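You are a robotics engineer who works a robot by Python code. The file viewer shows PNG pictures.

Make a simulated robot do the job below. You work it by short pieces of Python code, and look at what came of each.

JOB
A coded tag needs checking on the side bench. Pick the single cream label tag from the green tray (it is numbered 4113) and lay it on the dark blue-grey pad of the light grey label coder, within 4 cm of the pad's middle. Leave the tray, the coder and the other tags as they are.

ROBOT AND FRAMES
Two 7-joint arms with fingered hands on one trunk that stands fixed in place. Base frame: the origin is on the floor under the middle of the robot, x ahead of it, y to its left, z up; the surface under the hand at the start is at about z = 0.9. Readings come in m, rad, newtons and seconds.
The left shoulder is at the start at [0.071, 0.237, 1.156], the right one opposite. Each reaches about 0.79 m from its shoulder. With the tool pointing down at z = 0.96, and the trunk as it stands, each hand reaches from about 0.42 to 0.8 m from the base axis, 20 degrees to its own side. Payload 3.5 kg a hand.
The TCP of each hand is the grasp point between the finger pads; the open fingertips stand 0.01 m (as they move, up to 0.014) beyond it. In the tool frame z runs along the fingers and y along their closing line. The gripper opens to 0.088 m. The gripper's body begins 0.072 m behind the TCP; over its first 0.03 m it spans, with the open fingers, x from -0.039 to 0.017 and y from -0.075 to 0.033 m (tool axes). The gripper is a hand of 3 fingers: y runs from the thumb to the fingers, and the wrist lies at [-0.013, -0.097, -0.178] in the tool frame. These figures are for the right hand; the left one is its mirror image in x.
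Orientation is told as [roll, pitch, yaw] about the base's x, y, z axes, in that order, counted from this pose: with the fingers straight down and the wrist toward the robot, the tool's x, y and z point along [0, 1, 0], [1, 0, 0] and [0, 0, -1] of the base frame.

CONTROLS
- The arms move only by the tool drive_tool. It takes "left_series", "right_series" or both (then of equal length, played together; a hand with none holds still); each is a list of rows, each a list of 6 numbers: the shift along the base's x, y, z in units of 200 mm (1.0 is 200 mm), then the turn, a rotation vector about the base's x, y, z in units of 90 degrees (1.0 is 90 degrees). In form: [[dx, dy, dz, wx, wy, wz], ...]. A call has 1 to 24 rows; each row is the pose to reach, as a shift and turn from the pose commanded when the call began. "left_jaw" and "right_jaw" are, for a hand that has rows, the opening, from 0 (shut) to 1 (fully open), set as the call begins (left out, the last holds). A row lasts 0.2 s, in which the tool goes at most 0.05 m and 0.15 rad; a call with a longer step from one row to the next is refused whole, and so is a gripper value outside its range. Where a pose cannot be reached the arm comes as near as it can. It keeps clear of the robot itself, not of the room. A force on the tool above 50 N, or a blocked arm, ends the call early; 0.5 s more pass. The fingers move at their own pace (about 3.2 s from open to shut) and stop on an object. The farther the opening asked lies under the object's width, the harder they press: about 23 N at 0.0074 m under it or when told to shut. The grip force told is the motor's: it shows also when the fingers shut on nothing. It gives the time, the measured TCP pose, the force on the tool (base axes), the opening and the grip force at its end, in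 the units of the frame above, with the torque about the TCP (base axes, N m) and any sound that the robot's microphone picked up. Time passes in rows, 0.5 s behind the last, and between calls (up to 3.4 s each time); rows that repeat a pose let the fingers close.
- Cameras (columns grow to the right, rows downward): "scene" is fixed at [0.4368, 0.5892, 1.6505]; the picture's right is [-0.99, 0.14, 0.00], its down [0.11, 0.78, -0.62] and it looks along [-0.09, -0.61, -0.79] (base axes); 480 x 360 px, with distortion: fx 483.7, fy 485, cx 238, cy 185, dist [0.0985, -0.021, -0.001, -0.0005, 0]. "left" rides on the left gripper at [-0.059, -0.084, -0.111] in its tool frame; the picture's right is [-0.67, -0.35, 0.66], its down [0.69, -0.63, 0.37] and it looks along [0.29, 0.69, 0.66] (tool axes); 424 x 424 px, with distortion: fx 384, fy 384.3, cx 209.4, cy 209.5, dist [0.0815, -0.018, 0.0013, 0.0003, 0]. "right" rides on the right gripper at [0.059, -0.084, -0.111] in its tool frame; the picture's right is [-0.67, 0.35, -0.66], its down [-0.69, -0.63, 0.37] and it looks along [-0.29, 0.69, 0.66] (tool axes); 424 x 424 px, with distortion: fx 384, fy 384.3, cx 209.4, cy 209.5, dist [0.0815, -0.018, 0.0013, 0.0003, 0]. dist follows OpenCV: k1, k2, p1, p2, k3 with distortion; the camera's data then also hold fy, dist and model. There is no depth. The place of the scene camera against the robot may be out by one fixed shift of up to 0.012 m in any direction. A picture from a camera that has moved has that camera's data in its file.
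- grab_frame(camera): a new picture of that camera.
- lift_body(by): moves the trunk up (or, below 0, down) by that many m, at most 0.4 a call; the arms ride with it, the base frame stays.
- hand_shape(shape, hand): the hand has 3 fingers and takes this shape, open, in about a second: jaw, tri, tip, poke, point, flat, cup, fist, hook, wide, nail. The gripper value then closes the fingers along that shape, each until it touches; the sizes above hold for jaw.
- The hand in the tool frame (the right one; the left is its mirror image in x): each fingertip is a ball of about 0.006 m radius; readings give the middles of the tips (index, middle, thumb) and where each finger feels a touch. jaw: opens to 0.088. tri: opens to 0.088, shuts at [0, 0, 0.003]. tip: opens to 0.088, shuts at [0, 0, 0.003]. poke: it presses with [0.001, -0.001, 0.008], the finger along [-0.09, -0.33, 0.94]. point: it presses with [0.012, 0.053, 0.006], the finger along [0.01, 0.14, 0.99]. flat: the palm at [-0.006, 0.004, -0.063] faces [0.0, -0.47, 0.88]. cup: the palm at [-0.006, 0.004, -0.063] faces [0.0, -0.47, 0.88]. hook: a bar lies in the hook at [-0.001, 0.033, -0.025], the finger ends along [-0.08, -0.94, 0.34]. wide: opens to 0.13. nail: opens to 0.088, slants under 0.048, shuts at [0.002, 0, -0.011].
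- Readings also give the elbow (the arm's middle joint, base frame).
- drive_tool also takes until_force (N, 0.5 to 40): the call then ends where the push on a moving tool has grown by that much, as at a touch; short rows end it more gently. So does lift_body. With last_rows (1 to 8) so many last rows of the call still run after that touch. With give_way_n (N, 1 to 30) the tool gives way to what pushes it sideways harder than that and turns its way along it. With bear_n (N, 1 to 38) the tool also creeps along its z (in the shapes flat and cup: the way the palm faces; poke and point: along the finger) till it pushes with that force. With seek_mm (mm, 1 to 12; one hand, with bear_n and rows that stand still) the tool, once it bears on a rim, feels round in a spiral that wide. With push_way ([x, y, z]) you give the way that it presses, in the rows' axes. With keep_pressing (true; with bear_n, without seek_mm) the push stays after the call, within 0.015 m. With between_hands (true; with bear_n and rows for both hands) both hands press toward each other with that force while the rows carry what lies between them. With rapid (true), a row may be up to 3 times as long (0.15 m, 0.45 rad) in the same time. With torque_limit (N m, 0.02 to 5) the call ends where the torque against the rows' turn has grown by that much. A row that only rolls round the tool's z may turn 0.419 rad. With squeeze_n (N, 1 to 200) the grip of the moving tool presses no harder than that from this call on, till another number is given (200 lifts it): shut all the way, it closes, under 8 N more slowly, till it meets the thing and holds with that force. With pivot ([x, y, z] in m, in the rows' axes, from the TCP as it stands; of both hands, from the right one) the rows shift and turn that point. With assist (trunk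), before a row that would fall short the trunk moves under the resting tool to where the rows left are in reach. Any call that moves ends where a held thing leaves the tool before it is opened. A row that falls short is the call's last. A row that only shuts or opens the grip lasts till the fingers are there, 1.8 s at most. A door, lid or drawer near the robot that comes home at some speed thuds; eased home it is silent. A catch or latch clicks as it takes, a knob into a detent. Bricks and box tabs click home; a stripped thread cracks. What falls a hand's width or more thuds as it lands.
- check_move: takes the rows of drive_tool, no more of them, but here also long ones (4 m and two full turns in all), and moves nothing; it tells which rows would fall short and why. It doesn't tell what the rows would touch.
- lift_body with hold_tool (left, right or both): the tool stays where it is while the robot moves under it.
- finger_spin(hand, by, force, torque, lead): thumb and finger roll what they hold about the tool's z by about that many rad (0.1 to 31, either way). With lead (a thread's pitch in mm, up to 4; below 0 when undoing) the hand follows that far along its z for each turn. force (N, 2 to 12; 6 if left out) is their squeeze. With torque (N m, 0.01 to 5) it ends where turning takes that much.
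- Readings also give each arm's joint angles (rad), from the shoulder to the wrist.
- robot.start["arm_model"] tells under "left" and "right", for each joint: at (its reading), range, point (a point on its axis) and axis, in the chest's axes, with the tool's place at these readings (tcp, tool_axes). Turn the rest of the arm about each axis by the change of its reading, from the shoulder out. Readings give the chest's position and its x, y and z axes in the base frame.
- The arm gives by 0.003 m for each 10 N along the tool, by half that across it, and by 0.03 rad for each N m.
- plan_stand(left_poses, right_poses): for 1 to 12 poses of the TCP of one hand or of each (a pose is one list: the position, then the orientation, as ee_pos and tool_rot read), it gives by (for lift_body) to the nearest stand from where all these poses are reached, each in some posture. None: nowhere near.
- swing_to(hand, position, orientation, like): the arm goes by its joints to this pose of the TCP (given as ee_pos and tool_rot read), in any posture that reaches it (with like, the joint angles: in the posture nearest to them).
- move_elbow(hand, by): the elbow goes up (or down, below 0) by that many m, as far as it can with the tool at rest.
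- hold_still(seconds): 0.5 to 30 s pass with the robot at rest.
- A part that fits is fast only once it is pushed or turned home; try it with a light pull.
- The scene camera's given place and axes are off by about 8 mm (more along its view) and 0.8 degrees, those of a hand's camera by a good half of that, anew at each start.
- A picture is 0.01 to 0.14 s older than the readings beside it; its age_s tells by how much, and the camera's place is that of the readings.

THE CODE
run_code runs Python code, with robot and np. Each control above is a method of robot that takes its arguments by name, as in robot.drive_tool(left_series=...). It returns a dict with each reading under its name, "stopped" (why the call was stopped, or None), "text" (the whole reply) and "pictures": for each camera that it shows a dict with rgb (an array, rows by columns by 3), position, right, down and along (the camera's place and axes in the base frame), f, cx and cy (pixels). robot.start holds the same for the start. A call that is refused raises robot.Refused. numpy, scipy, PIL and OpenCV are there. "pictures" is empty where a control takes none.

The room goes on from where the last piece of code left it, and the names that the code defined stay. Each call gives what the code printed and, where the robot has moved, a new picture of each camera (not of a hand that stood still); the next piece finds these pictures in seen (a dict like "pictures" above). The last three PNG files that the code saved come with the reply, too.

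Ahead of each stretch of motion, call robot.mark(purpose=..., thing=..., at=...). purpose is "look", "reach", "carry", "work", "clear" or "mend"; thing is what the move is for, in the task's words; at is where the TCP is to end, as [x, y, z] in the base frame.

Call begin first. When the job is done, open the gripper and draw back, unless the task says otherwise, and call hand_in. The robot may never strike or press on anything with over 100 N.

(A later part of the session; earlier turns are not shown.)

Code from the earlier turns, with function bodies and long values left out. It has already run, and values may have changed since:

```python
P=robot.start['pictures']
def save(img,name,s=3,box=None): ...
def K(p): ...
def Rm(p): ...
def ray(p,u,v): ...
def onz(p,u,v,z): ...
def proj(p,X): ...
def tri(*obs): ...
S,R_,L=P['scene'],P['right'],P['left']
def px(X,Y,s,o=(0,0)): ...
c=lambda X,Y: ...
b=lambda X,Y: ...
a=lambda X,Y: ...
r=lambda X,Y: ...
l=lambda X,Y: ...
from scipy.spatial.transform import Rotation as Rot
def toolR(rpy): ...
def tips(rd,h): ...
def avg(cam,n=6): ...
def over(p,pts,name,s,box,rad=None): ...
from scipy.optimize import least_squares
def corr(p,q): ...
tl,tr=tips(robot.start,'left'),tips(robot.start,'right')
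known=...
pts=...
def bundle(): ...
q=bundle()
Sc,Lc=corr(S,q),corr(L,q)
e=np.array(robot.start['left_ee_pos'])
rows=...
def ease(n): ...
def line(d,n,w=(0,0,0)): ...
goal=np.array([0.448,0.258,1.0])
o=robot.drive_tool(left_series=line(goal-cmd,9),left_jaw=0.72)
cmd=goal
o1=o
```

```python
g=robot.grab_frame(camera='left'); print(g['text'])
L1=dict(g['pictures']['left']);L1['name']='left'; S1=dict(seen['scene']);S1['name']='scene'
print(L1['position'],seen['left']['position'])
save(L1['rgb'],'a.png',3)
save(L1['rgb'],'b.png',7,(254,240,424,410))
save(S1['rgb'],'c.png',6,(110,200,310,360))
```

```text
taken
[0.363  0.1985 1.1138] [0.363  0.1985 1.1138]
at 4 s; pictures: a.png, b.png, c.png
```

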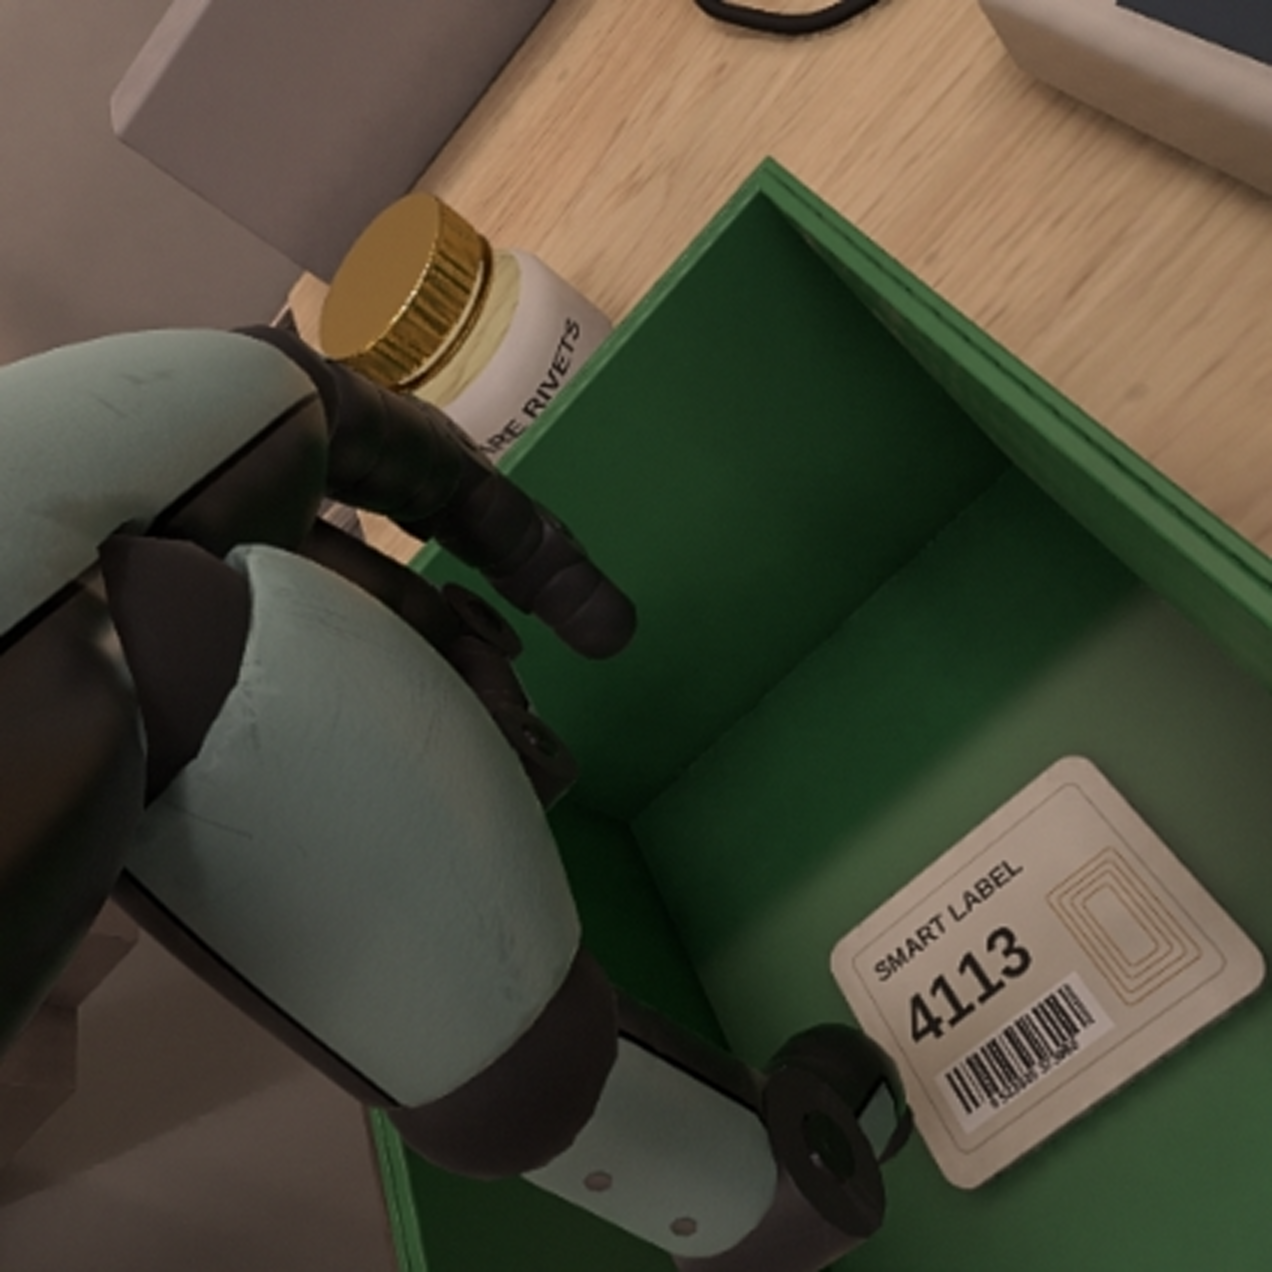

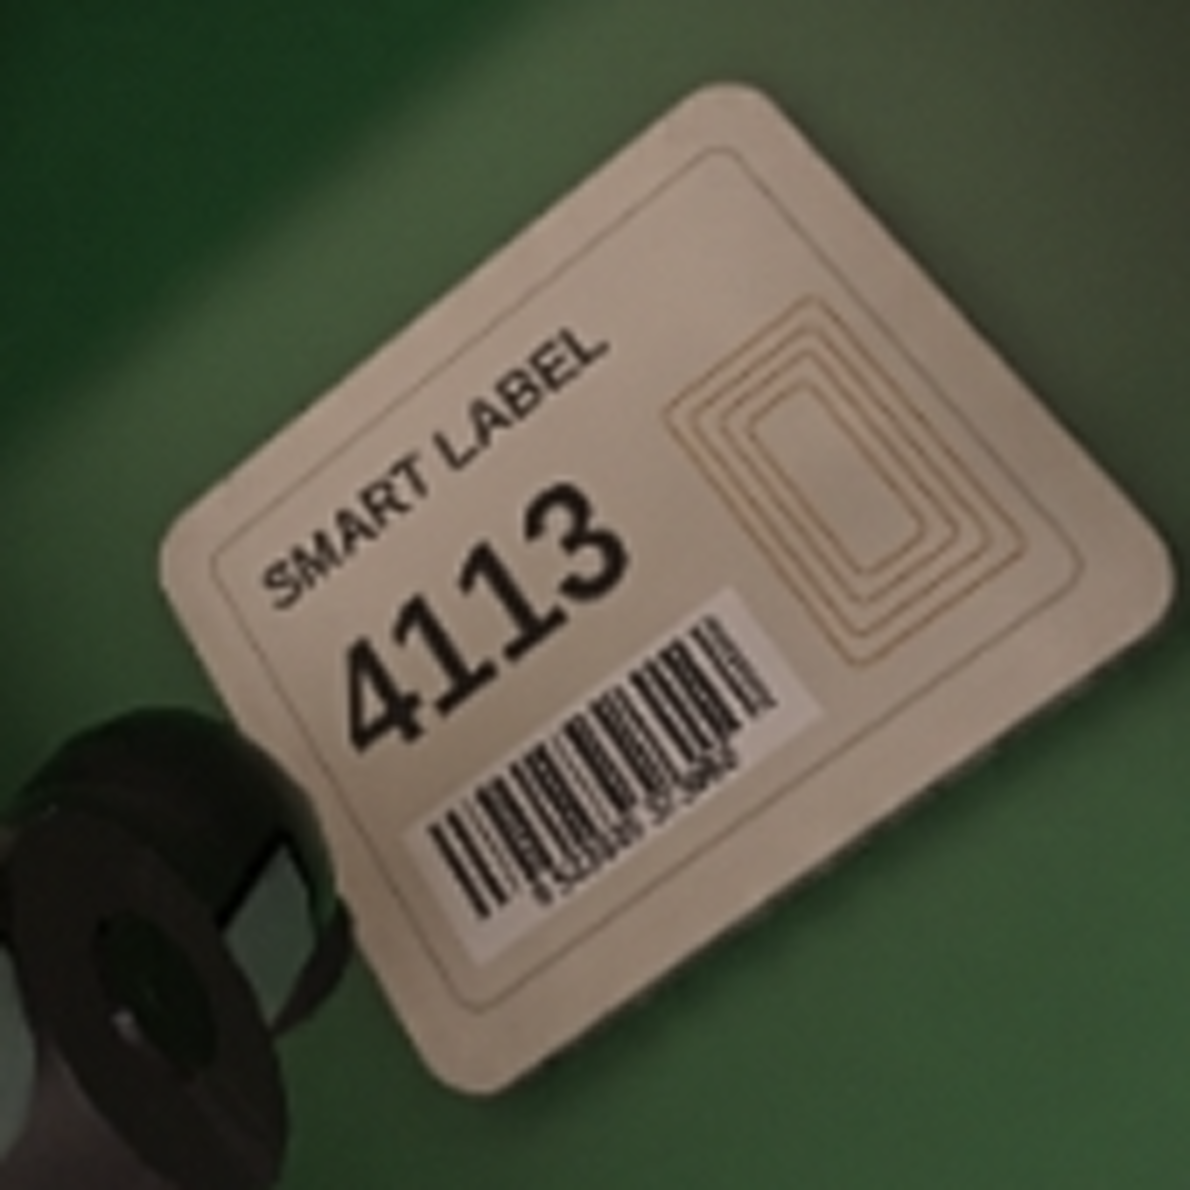

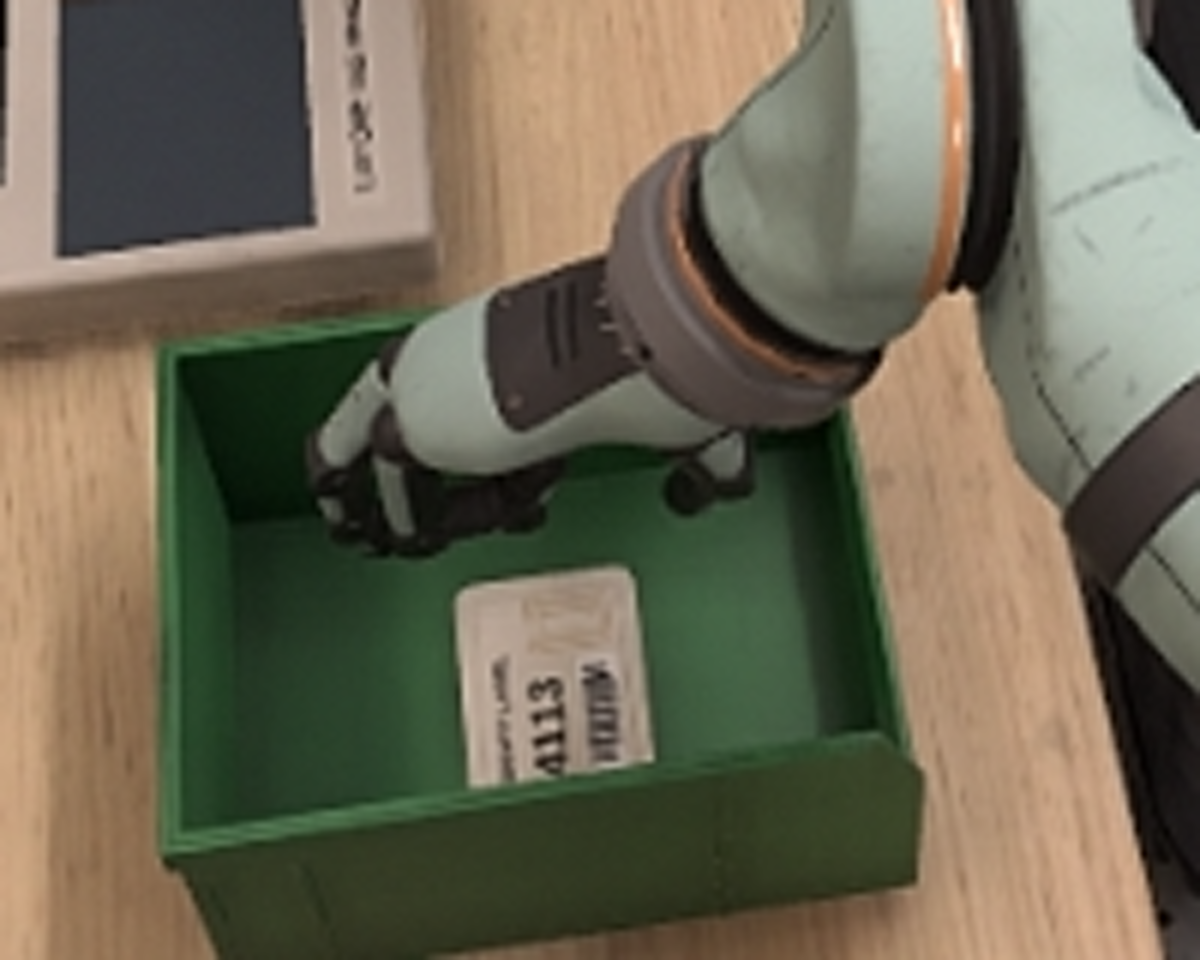

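```python
m=lambda X,Y:(L1,*px(X,Y,3))
mb=lambda X,Y:(L1,*px(X,Y,7,(254,240)))
s1=lambda X,Y:(S1,*px(X,Y,6,(110,200)))
t1=tips(o1,'left')
known+= [(t1[0],m(598,621),1.5),(t1[2],s1(690,491),1)]
pts.update(tA=[mb(733,57),b(452,408)],tB=[mb(1203,587),b(633,380)],tC=[mb(143,548),l(1250,900)],
  rimin=[m(762,190),b(177,178)],fl1=[m(1012,468),b(232,345)],flL=[m(630,822),l(1043,805)],riminL=[l(896,717),b(181,652)])
pts['lid'].append(m(381,277)); pts['pad3'].append(m(1116,3))
q=bundle(); L1c=corr(L1,q); Sc=corr(S,q)
for z in (0.903,0.906,0.91):
    C=np.array([onz(L1c,*mb(*p)[1:],z) for p in [(733,57),(1203,587),(463,1117),(143,548)]]); print(C,C.mean(0),np.linalg.norm(C-np.roll(C,1,0),axis=1))
print((proj(L1c,t1)+.5)*3)
for z in (0.995,):
  for n,o in dict(a=b(163,662),b=b(160,165),c=b(875,555),d=b(760,88)).items(): print(n,onz(Sc,*o[1:],z))
oo,d=ray(Sc,*b(922,595)[1:]); print(oo+d*(0.323-oo[1])/d[1])
```

```text
cost 12.830054750219274 [[-0.0001 -0.0068 -0.0106  0.0007 -0.0016 -0.0021]
 [-0.0058  0.0044  0.0032 -0.      0.0008  0.0029]
 [-0.0027  0.0042  0.     -0.0011  0.0033 -0.0013]]
pad1 [0.5769 0.0291 0.9369]
pad2 [0.5039 0.0286 0.9364]
pad3 [0.5775 0.1216 0.9369]
green [0.5073 0.0015 0.9434]
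orange [ 0.5075 -0.0413  0.9432]
black [ 0.5612 -0.0204  0.9418]
disp1 [ 0.6184 -0.0338  0.9357]
disp2 [0.6178 0.0947 0.9369]
trayTop [0.5381 0.3248 1.0017]
lid [0.6776 0.2786 0.9797]
knot [0.6916 0.19   0.9008]
binc [ 0.6778 -0.184   0.9012]
sock [0.8957 0.1899 0.9141]
tA [0.4736 0.2267 0.9068]
tB [0.4232 0.2268 0.9094]
tC [0.4714 0.2907 0.9106]
rimin [0.5346 0.1968 0.9999]
fl1 [0.5333 0.1981 0.9051]
flL [0.5332 0.3199 0.9068]
riminL [0.535  0.3216 0.9997]
[[0.4756 0.2271 0.903 ]
 [0.4251 0.2274 0.903 ]
 [0.425  0.2938 0.903 ]
 [0.4755 0.2939 0.903 ]] [0.4503 0.2605 0.903 ] [0.0668 0.0505 0.0664 0.0505]
[[0.474  0.2268 0.906 ]
 [0.4242 0.2271 0.906 ]
 [0.4241 0.2925 0.906 ]
 [0.4739 0.2926 0.906 ]] [0.4491 0.2598 0.906 ] [0.0658 0.0498 0.0654 0.0498]
[[0.4719 0.2264 0.91  ]
 [0.423  0.2267 0.91  ]
 [0.423  0.2909 0.91  ]
 [0.4718 0.291  0.91  ]] [0.4474 0.2587 0.91  ] [0.0646 0.0488 0.0641 0.0489]
[[ 595.9604  621.4555]
 [ 442.8595  786.4488]
 [ 830.7728 1091.4195]]
a [0.5399 0.3213 0.995 ]
b [0.5394 0.19   0.995 ]
c [0.3726 0.3209 0.995 ]
d [0.3815 0.1901 0.995 ]
[0.3607 0.323  0.9717]
at 4 s; pictures: none, as the robot has not moved
```

```python
robot.mark(purpose='reach',thing='cream label tag 4113',at=[0.448,0.259,0.909])
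goal=np.array([0.4485,0.2595,0.913])
o=robot.drive_tool(left_series=line(goal-cmd,8),left_jaw=0.68); cmd=goal
def show(o): print('\n'.join(x for x in o['text'].split('\n') if not x.startswith(('right_','chest','trunk'))),'\nstopped',o['stopped'])
show(o); o2=o
L2=dict(robot.grab_frame(camera='left')['pictures']['left']);L2['name']='left'
C=np.array([onz(L1c,*mb(*p)[1:],0.908) for p in [(733,57),(1203,587),(463,1117),(143,548)]])
over(corr(L2,q),np.r_[C,tips(o,'left')],'a.png',3,(0,0,424,424))
```

```text
time: 5.7
left_ee_pos: [0.4488, 0.2584, 0.9157]
left_tool_rot: [-0.001, 0.001, 0.002]
left_force: [-0.8, 0.5, 0.1]
left_torque: [-0.01, 0.01, 0.01]
left_opening: 0.06
left_grasp_force: 0.1
left_shape: nail
left_fingertips: [[-0.0006, 0.0365, -0.0044], [0.0071, -0.0034, -0.0382], [-0.0004, -0.036, -0.0036]]
left_joint angles: [0.73, 1.328, -0.695, 2.309, 1.232, -1.541, 1.614]
left_elbow: [0.1891, 0.5091, 1.0984]
left joints allow a turn about the tool's z of: [2.793, -0.873] 
stopped None
a.png [825.4324 547.4338] 2
a.png [1039.2947  818.4149] 2
a.png [ 630.6103 1157.4484] 2
a.png [518.5504 846.4215] 2
a.png [586.171  614.3144] 2
a.png [439.545  780.9475] 2
a.png [ 819.1333 1063.3892] 2
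at 6 s; pictures: scene, left, a.png
```

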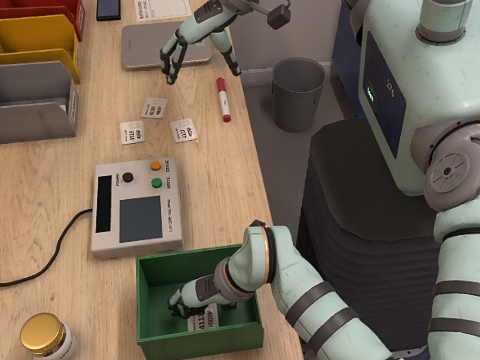

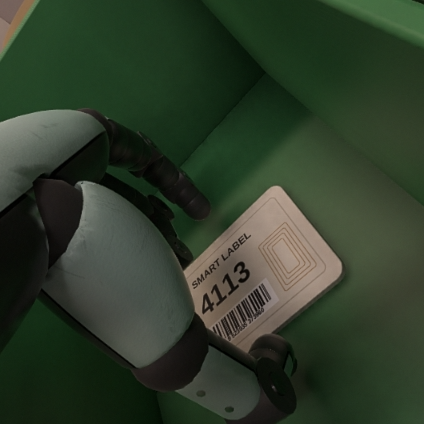

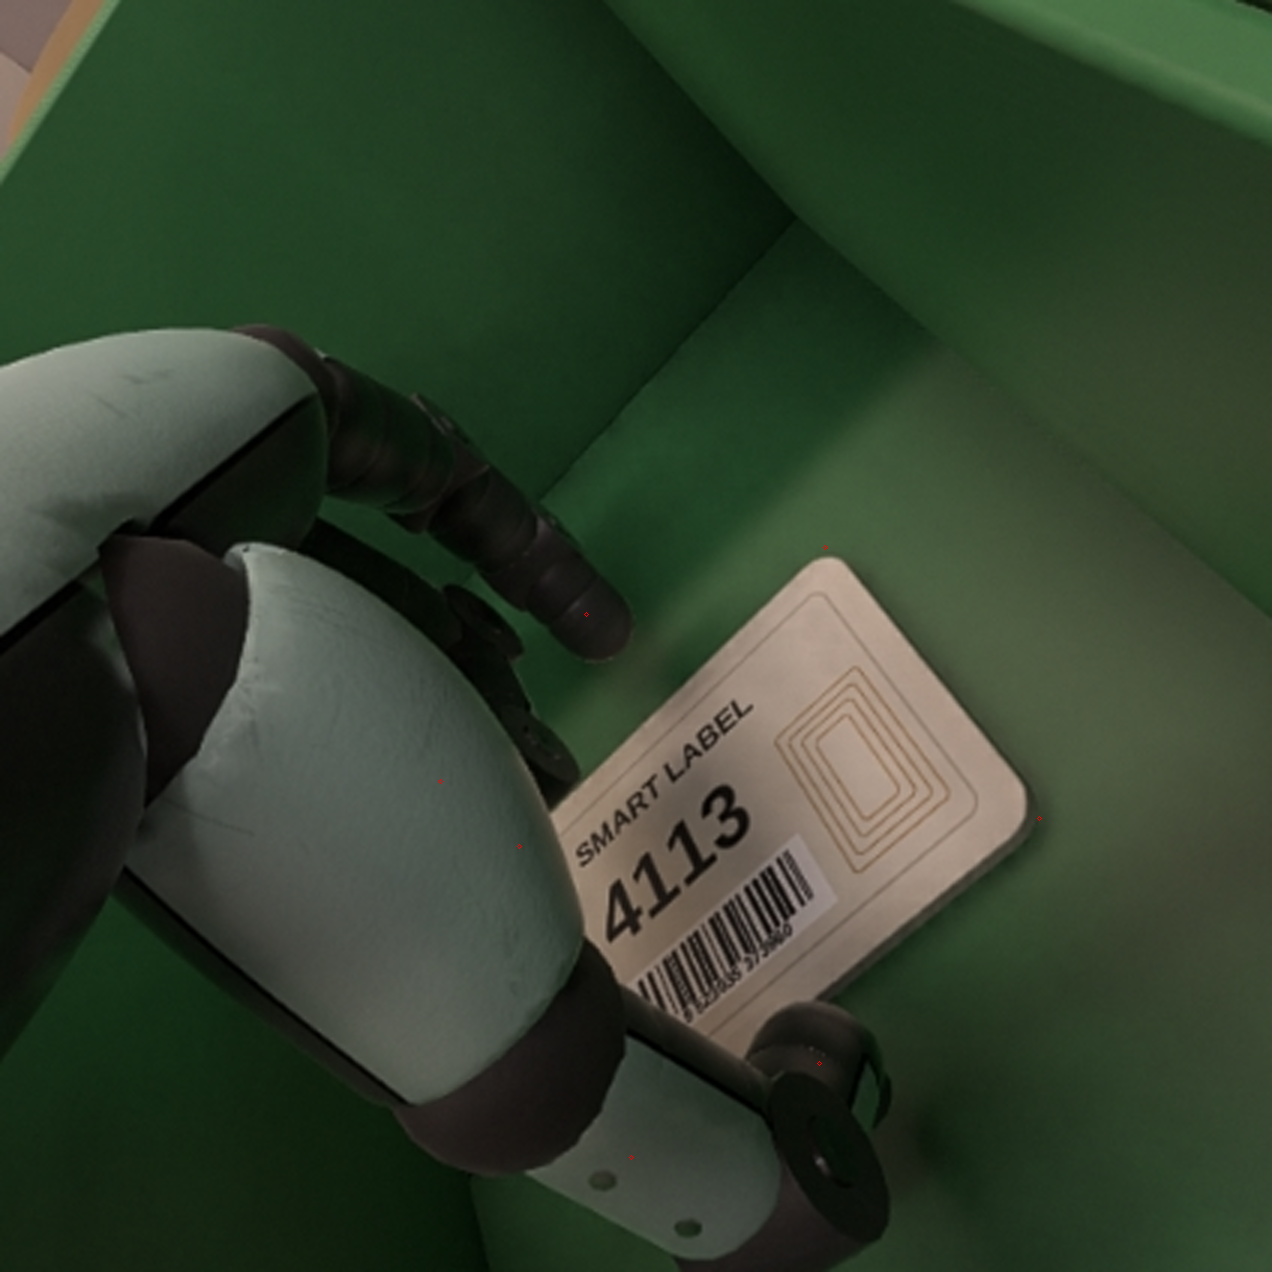

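```python
Z=[0.]*6
o=robot.drive_tool(left_series=[Z]*5,bear_n=3); show(o)
if o['left_ee_pos'][2]<0.911 and not o['stopped']:
    o=robot.drive_tool(left_series=[Z]*8,left_jaw=0,squeeze_n=5,bear_n=3); show(o)
L3=dict(robot.grab_frame(camera='left')['pictures']['left']);L3['name']='left'
over(corr(L3,q),np.r_[C,tips(o,'left')],'a.png',3,(0,0,424,424))
```

```text
time: 7.0
left_ee_pos: [0.4486, 0.2591, 0.9098]
left_tool_rot: [-0.002, 0.001, 0.0]
left_force: [0.8, 0.1, 0.1]
left_mean force: [0.12, 0.28, 0.06]
left_torque: [0.02, 0.04, 0.02]
left_opening: 0.0597
left_grasp_force: 0.1
left_shape: nail
left_fingertips: [[-0.0006, 0.0365, -0.0044], [0.0071, -0.0034, -0.0382], [-0.0004, -0.036, -0.0036]]
left_joint angles: [0.719, 1.319, -0.7, 2.302, 1.213, -1.534, 1.613]
left_elbow: [0.1867, 0.5096, 1.0952]
left joints allow a turn about the tool's z of: [2.793, -0.873] 
stopped None
time: 11.1
left_ee_pos: [0.4482, 0.2597, 0.9007]
left_tool_rot: [-0.002, 0.001, 0.0]
left_force: [0.6, 0.3, 0.2]
left_mean force: [0.03, -0.06, -0.06]
left_torque: [-0.03, 0.01, -0.01]
left_opening: 0.0
left_grasp_force: 2.9
left_shape: nail
left_fingertips: [[-0.0042, 0.0024, -0.0115], [0.0076, -0.0032, -0.0446], [-0.002, -0.0071, -0.0116]]
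left_joint angles: [0.703, 1.307, -0.709, 2.295, 1.182, -1.522, 1.607]
left_elbow: [0.1889, 0.5086, 1.09]
left joints allow a turn about the tool's z of: [5.236, -0.873] 
stopped None
a.png [767.406  502.4184] 2
a.png [979.8251 780.5015] 2
a.png [ 551.7934 1148.6673] 2
a.png [449.887  822.9968] 2
a.png [657.4174 760.7179] 2
a.png [389.3722 780.7809] 2
a.png [673.8867 831.6428] 2
at 11 s; pictures: scene, left, a.png
```

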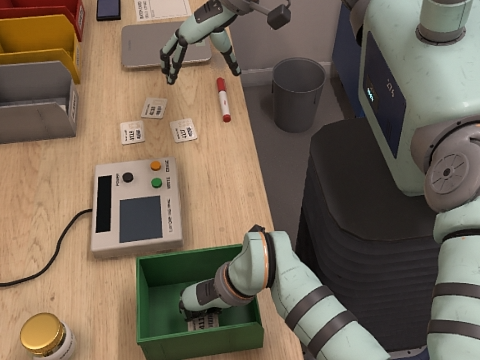

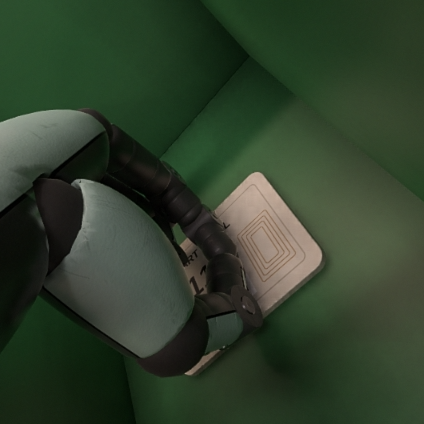

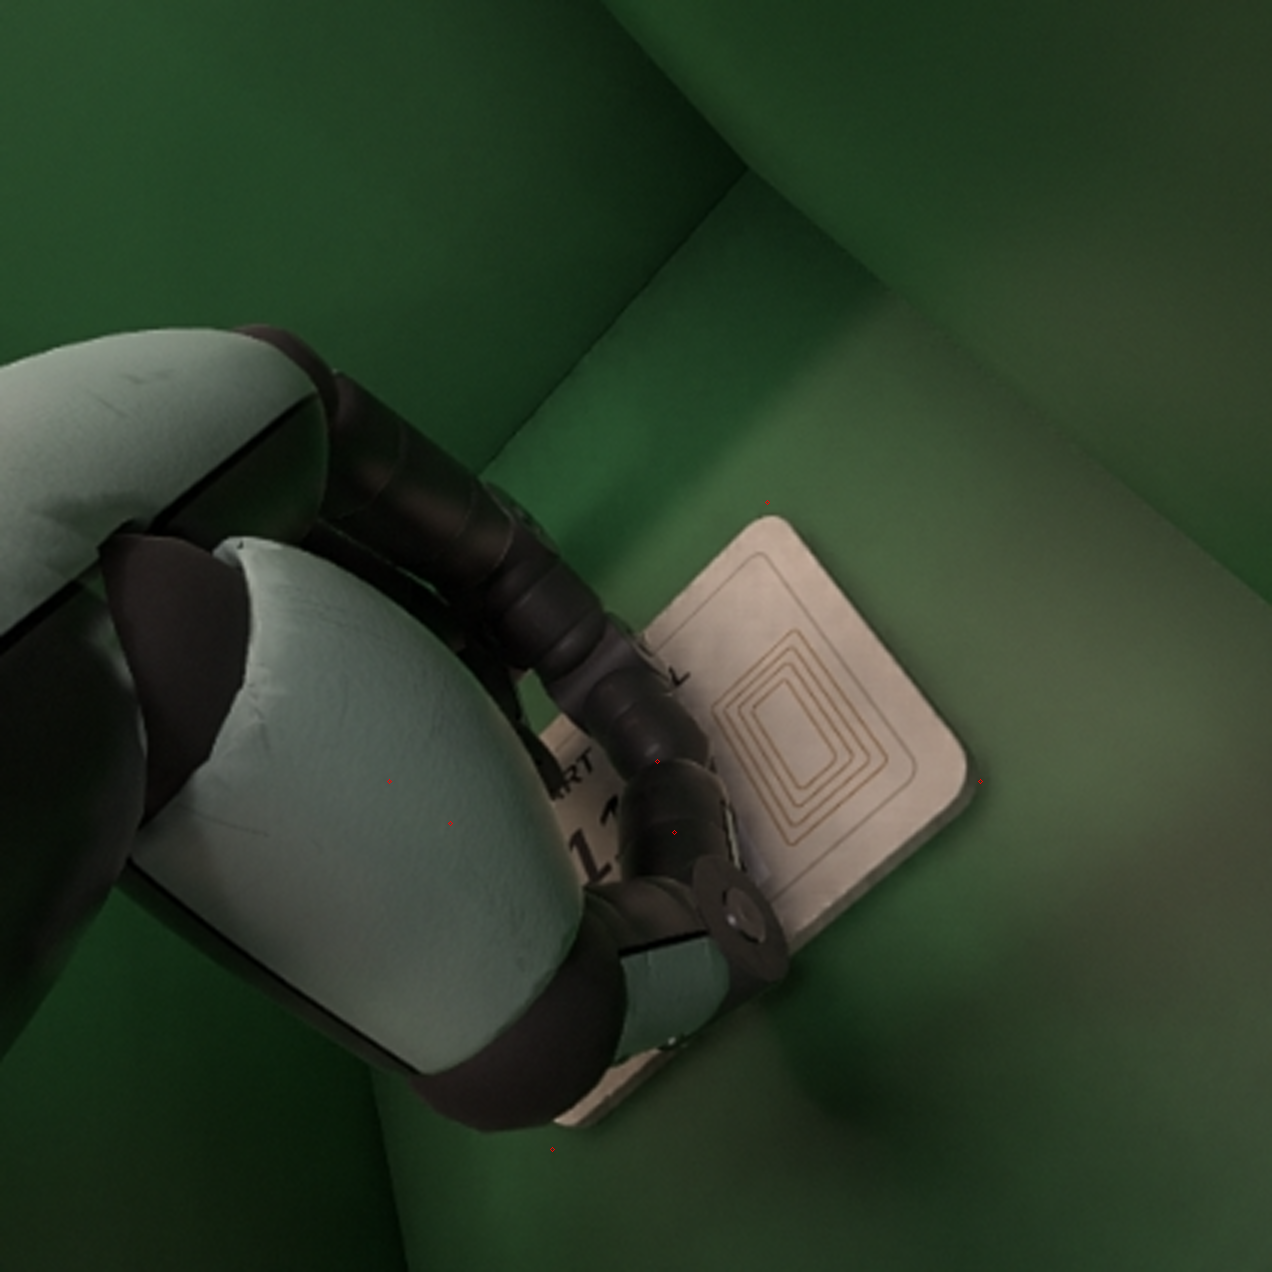

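```python
o3=o
m2=lambda X,Y:(L2,*px(X,Y,3)); m3=lambda X,Y:(L3,*px(X,Y,3))
pts.update(k1=[mb(812,295),m2(857,666),m3(796,630)],k2=[mb(1029,549),m2(950,793),m3(887,759)],k3=[mb(861,668),m2(858,873),m3(791,847)],k4=[mb(660,414),m2(776,741),m3(710,712)])
pts['fl1']+=[m2(796,216),m3(748,167)]
q=bundle(); L1c=corr(L1,q)
save(L3['rgb'],'a.png',8,(230,200,350,340))
```

```text
cost 29.587628838667136 [[-0.     -0.0056 -0.0096 -0.0011 -0.0014 -0.0032]
 [-0.0065  0.0047  0.0033 -0.0016 -0.0033  0.007 ]
 [-0.0029  0.004   0.0003 -0.0003  0.002  -0.0017]]
pad1 [0.5768 0.0287 0.9375]
pad2 [0.5039 0.0284 0.937 ]
pad3 [0.5776 0.1212 0.9374]
green [0.5072 0.0013 0.9441]
orange [ 0.5073 -0.0414  0.944 ]
black [ 0.561  -0.0206  0.9425]
disp1 [ 0.6182 -0.0341  0.9364]
disp2 [0.6177 0.0942 0.9374]
trayTop [0.5382 0.324  1.0011]
lid [0.6773 0.2781 0.9797]
knot [0.6913 0.1889 0.9015]
binc [ 0.6773 -0.1842  0.902 ]
sock [0.8945 0.1887 0.9152]
tA [0.4736 0.2262 0.9069]
tB [0.4232 0.2263 0.9094]
tC [0.4705 0.2893 0.9124]
rimin [0.5344 0.1969 1.0004]
fl1 [0.5336 0.1972 0.9051]
flL [0.5322 0.3185 0.9078]
riminL [0.5352 0.3208 0.9992]
k1 [0.4545 0.2332 0.9078]
k2 [0.4308 0.2327 0.911 ]
k3 [0.4313 0.2472 0.9096]
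k4 [0.4544 0.248  0.9078]
at 11 s; pictures: a.png
```

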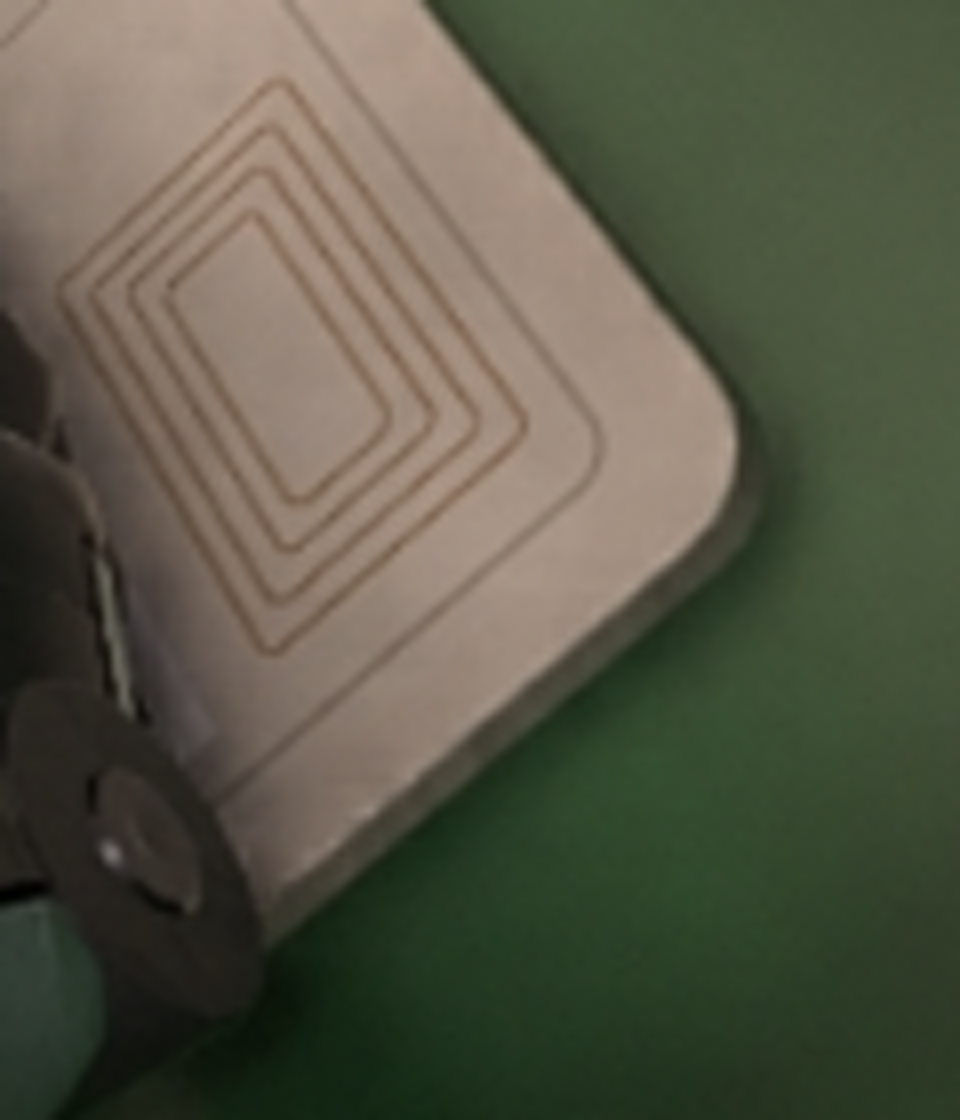

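```python
robot.mark(purpose='mend',thing='cream label tag 4113',at=[0.448,0.259,0.902])
rows=line([0,-0.0005,0.006],3); rows+= [rows[-1]]*5
o=robot.drive_tool(left_series=rows,left_jaw=0.635); show(o); o4=o
L4=dict(robot.grab_frame(camera='left')['pictures']['left']);L4['name']='left'
print(L4['position'])
over(corr(L4,q),np.r_[C-[0,0,.002],tips(o,'left')],'a.png',5,(140,150,380,400))
```

```text
time: 12.8
left_ee_pos: [0.4472, 0.2576, 0.9072]
left_tool_rot: [-0.002, 0.001, 0.0]
left_force: [-0.2, -0.6, 0.4]
left_mean force: [-0.12, -0.13, -0.02]
left_torque: [0.02, -0.01, -0.03]
left_opening: 0.0562
left_grasp_force: 0.1
left_shape: nail
left_fingertips: [[-0.0008, 0.0339, -0.0055], [0.0065, -0.0026, -0.0389], [-0.0001, -0.0329, -0.0064]]
left_joint angles: [0.716, 1.316, -0.702, 2.304, 1.206, -1.534, 1.614]
left_elbow: [0.1894, 0.5069, 1.0942]
left joints allow a turn about the tool's z of: [5.236, -0.873] 
stopped None
[0.3636 0.199  1.0182]
a.png [628.1089 135.2807] 2
a.png [981.6232 592.7581] 2
a.png [ 284.4704 1176.5382] 2
a.png [106.3419 646.5609] 2
a.png [288.2422 295.5332] 2
a.png [ 38.4715 546.6963] 2
a.png [627.9583 994.206 ] 2
at 13 s; pictures: scene, left, a.png
```

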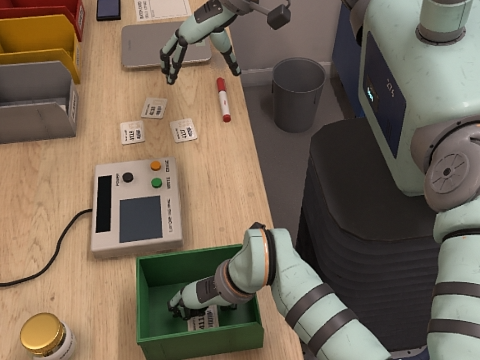

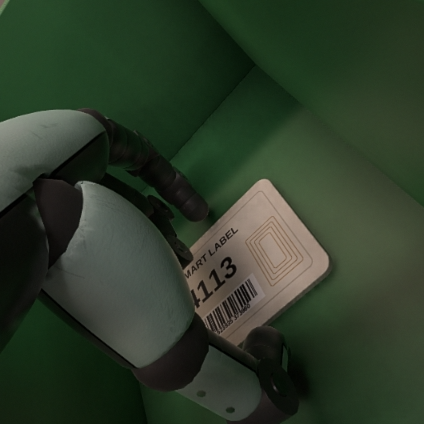

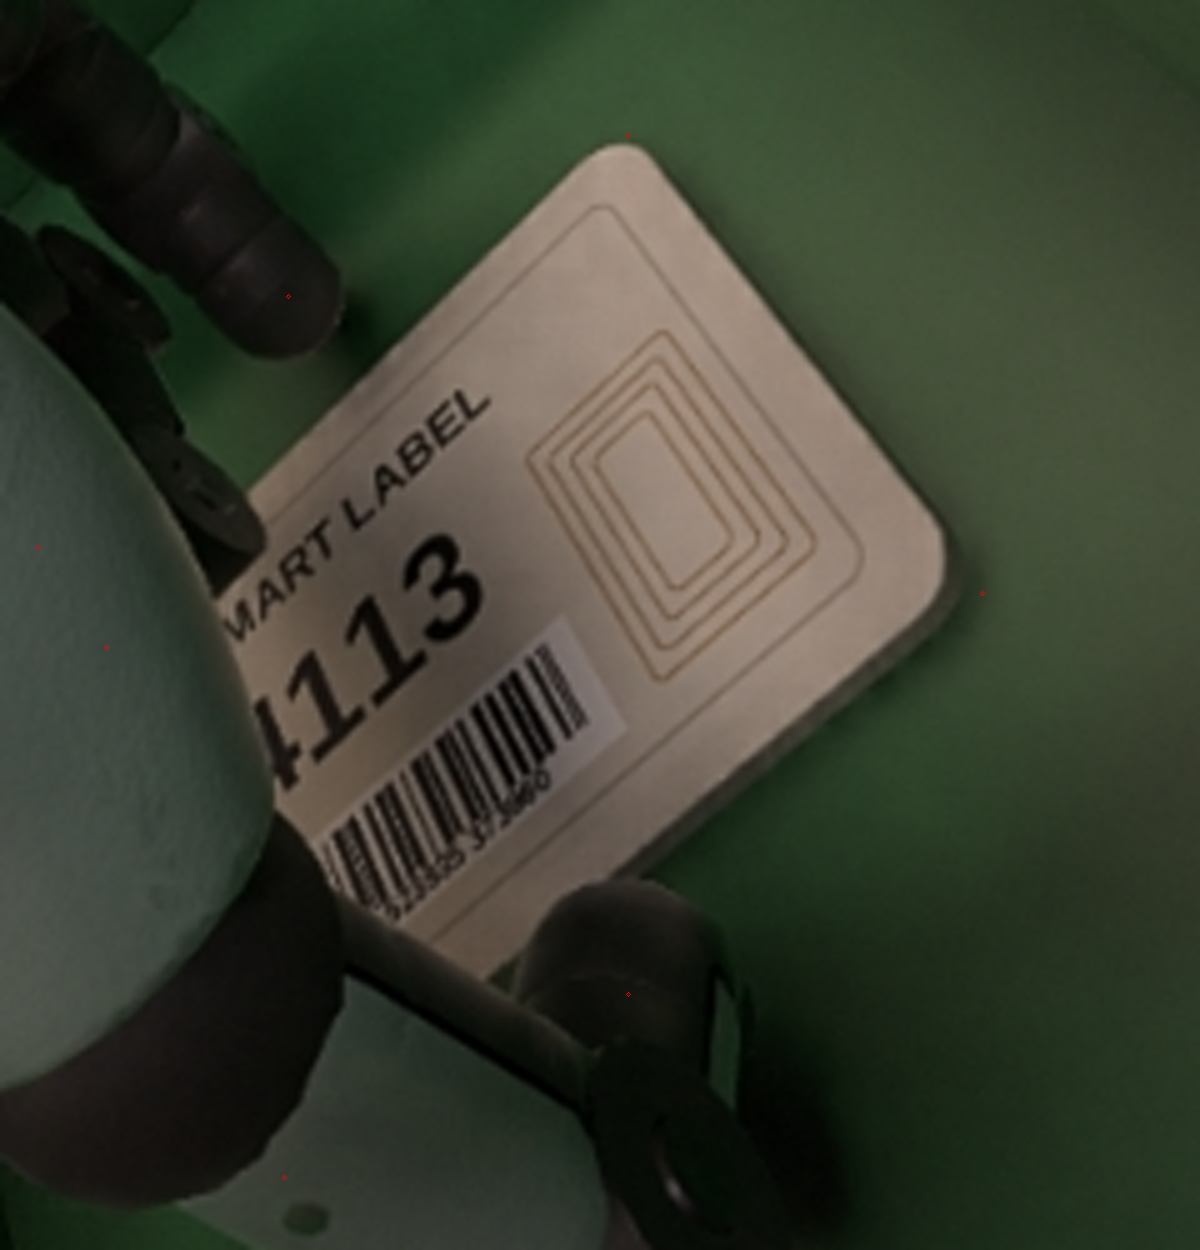

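```python
robot.mark(purpose='reach',thing='cream label tag 4113',at=[0.448,0.259,0.902])
dz=lambda z:[0,0,z/.2,0,0,0]
o=robot.drive_tool(left_series=[dz(-.0015*i) for i in range(1,6)],until_force=3); show(o)
```

```text
time: 14.3
left_ee_pos: [0.4486, 0.2579, 0.9032]
left_tool_rot: [-0.002, 0.001, 0.0]
left_force: [-0.1, 0.6, 0.3]
left_torque: [-0.01, 0.02, -0.01]
left_opening: 0.0561
left_grasp_force: 0.0
left_shape: nail
left_fingertips: [[-0.0008, 0.0339, -0.0055], [0.0065, -0.0026, -0.0389], [-0.0001, -0.0329, -0.0064]]
left_joint angles: [0.71, 1.309, -0.707, 2.297, 1.19, -1.529, 1.611]
left_elbow: [0.1902, 0.5061, 1.0896]
left joints allow a turn about the tool's z of: [5.236, -0.873]
stopped in row 5 (left hand): the force on the tool changed by as much as was asked; the commanded pose now lies on the row's line, as far along as the tool got 
stopped stopped in row 5 (left hand): the force on the tool changed by as much as was asked; the commanded pose now lies on the row's line, as far along as the tool got
at 14 s; pictures: scene, left
```

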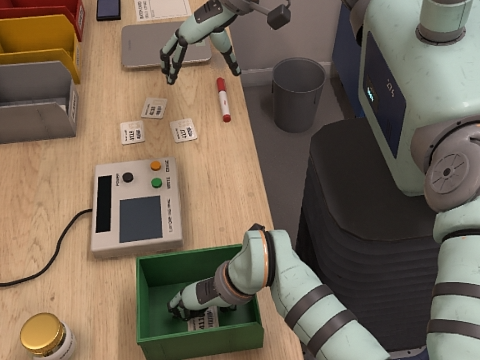

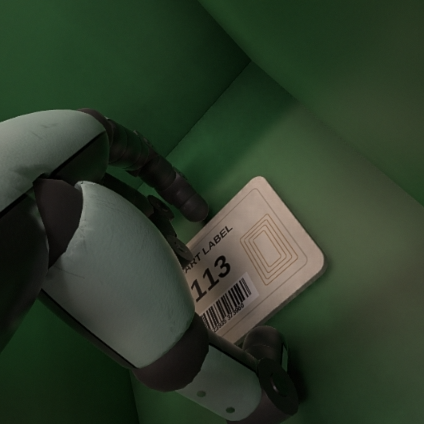

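```python
o=robot.drive_tool(left_series=[dz(-.002),dz(-.0035),dz(-.0035),dz(-.0035),dz(-.0035)],left_jaw=0,squeeze_n=5,bear_n=3); show(o); o5=o
L5=dict(robot.grab_frame(camera='left')['pictures']['left']);L5['name']='left'
over(corr(L5,q),np.r_[C-[0,0,.002],tips(o,'left')],'a.png',5,(140,150,380,400))
```

```text
time: 15.8
left_ee_pos: [0.4467, 0.2584, 0.9011]
left_tool_rot: [-0.001, -0.001, 0.0]
left_force: [0.5, 1.1, 3.3]
left_mean force: [-0.34, 0.16, 2.04]
left_torque: [-0.01, -0.04, 0.03]
left_opening: 0.044
left_grasp_force: 4.7
left_shape: nail
left_fingertips: [[-0.0005, 0.0298, -0.011], [0.0066, -0.0027, -0.0436], [-0.001, -0.0279, -0.0111]]
left_touch: [[0.0039, 0.026, -0.0049], -, [0.0019, -0.0239, -0.004]]
left_joint angles: [0.702, 1.304, -0.71, 2.295, 1.175, -1.524, 1.611]
left_elbow: [0.1878, 0.509, 1.0878]
left joints allow a turn about the tool's z of: [5.236, -0.873] 
stopped None
a.png [580.8268  98.604 ] 2
a.png [930.5306 558.7101] 2
a.png [ 221.5331 1165.7985] 2
a.png [ 53.3071 626.8207] 2
a.png [249.0331 312.149 ] 2
a.png [-33.2062 537.0454] 2
a.png [547.3641 910.3216] 2
at 16 s; pictures: scene, left, a.png
```

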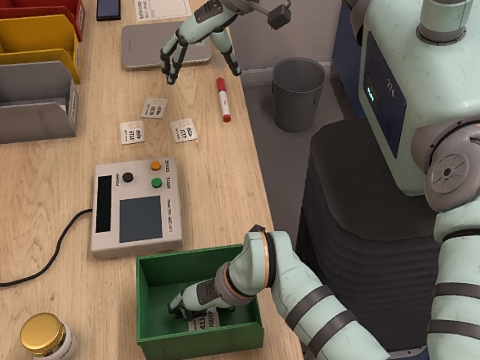

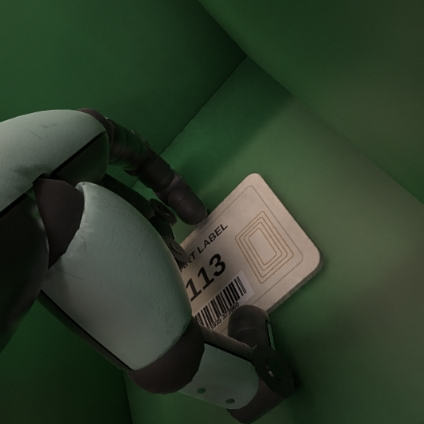

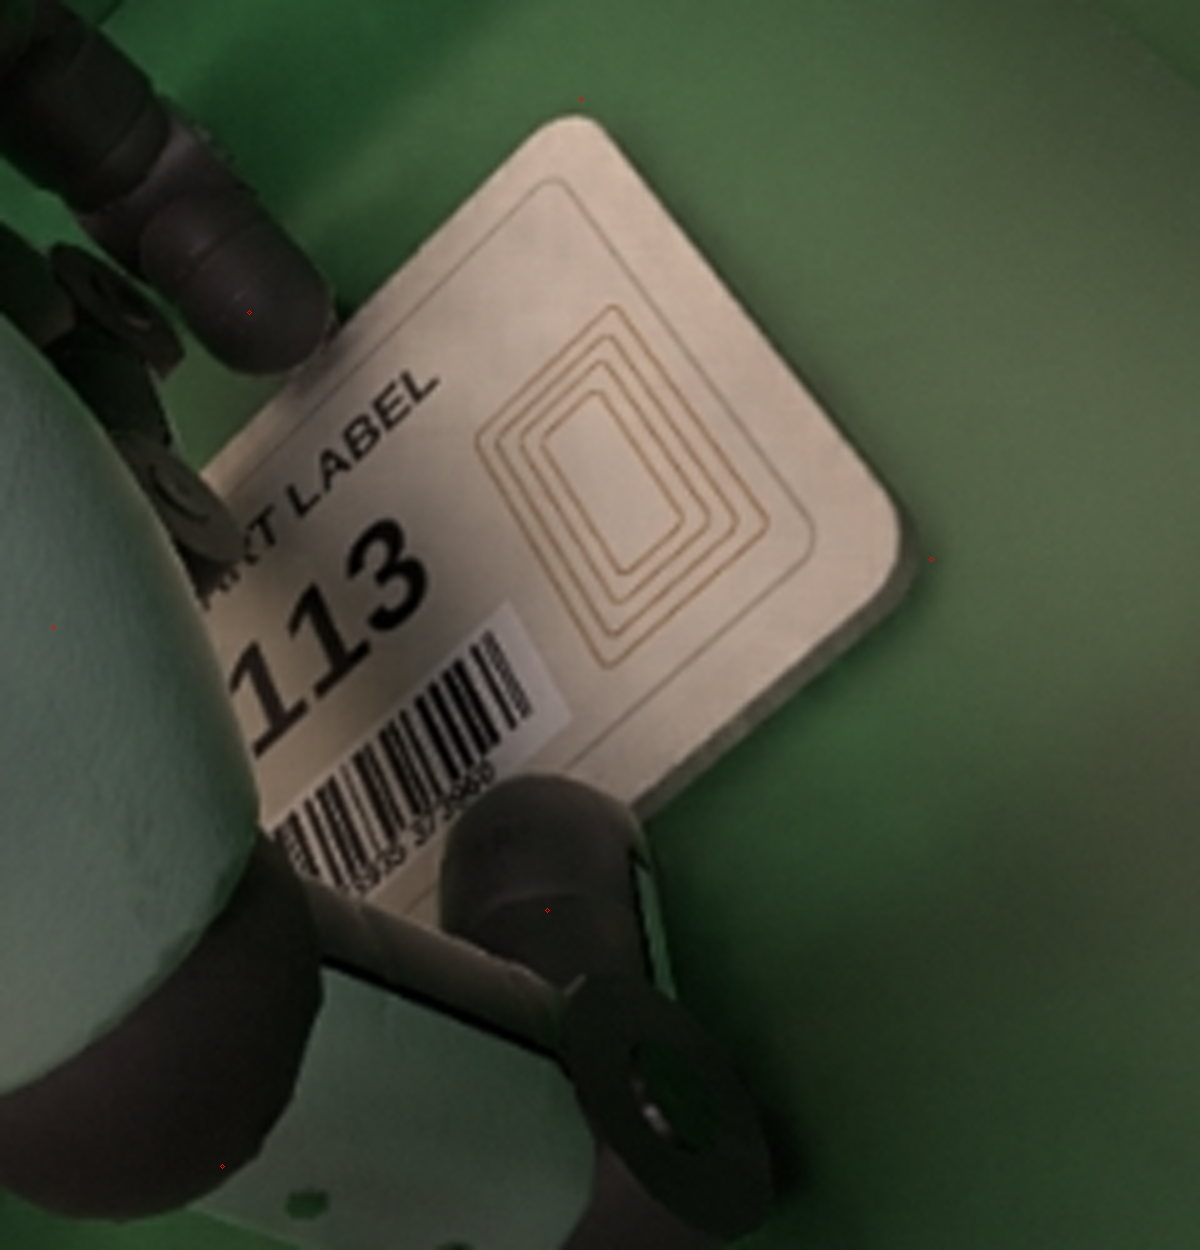

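```python
robot.mark(purpose='carry',thing='cream label tag 4113',at=[0.540,0.075,0.935])
o=robot.drive_tool(left_series=[dz(.004),dz(.011),dz(.019),dz(.027)]); show(o); o6=o
L6=dict(robot.grab_frame(camera='left')['pictures']['left']);L6['name']='left'
over(corr(L6,q),tips(o,'left'),'a.png',5,(140,150,380,400))
```

```text
time: 16.8
left_ee_pos: [0.4494, 0.2568, 0.9204]
left_tool_rot: [-0.002, 0.001, 0.0]
left_force: [0.2, -1.0, -0.4]
left_torque: [0.0, -0.01, 0.01]
left_opening: 0.0292
left_grasp_force: 0.0
left_shape: nail
left_fingertips: [[-0.0005, 0.0185, -0.0099], [0.0068, -0.0034, -0.0402], [-0.0014, -0.0206, -0.0112]]
left_joint angles: [0.74, 1.328, -0.693, 2.309, 1.246, -1.552, 1.618]
left_elbow: [0.1894, 0.5089, 1.0999]
left joints allow a turn about the tool's z of: [2.618, -0.873]
stopped in row 4 (left hand): the held thing left the tool; the commanded pose is now the measured one 
stopped stopped in row 4 (left hand): the held thing left the tool; the commanded pose is now the measured one
a.png [301.2476 362.0405] 2
a.png [  7.6568 503.796 ] 2
a.png [499.8638 749.4597] 2
at 18 s; pictures: scene, left, a.png
```

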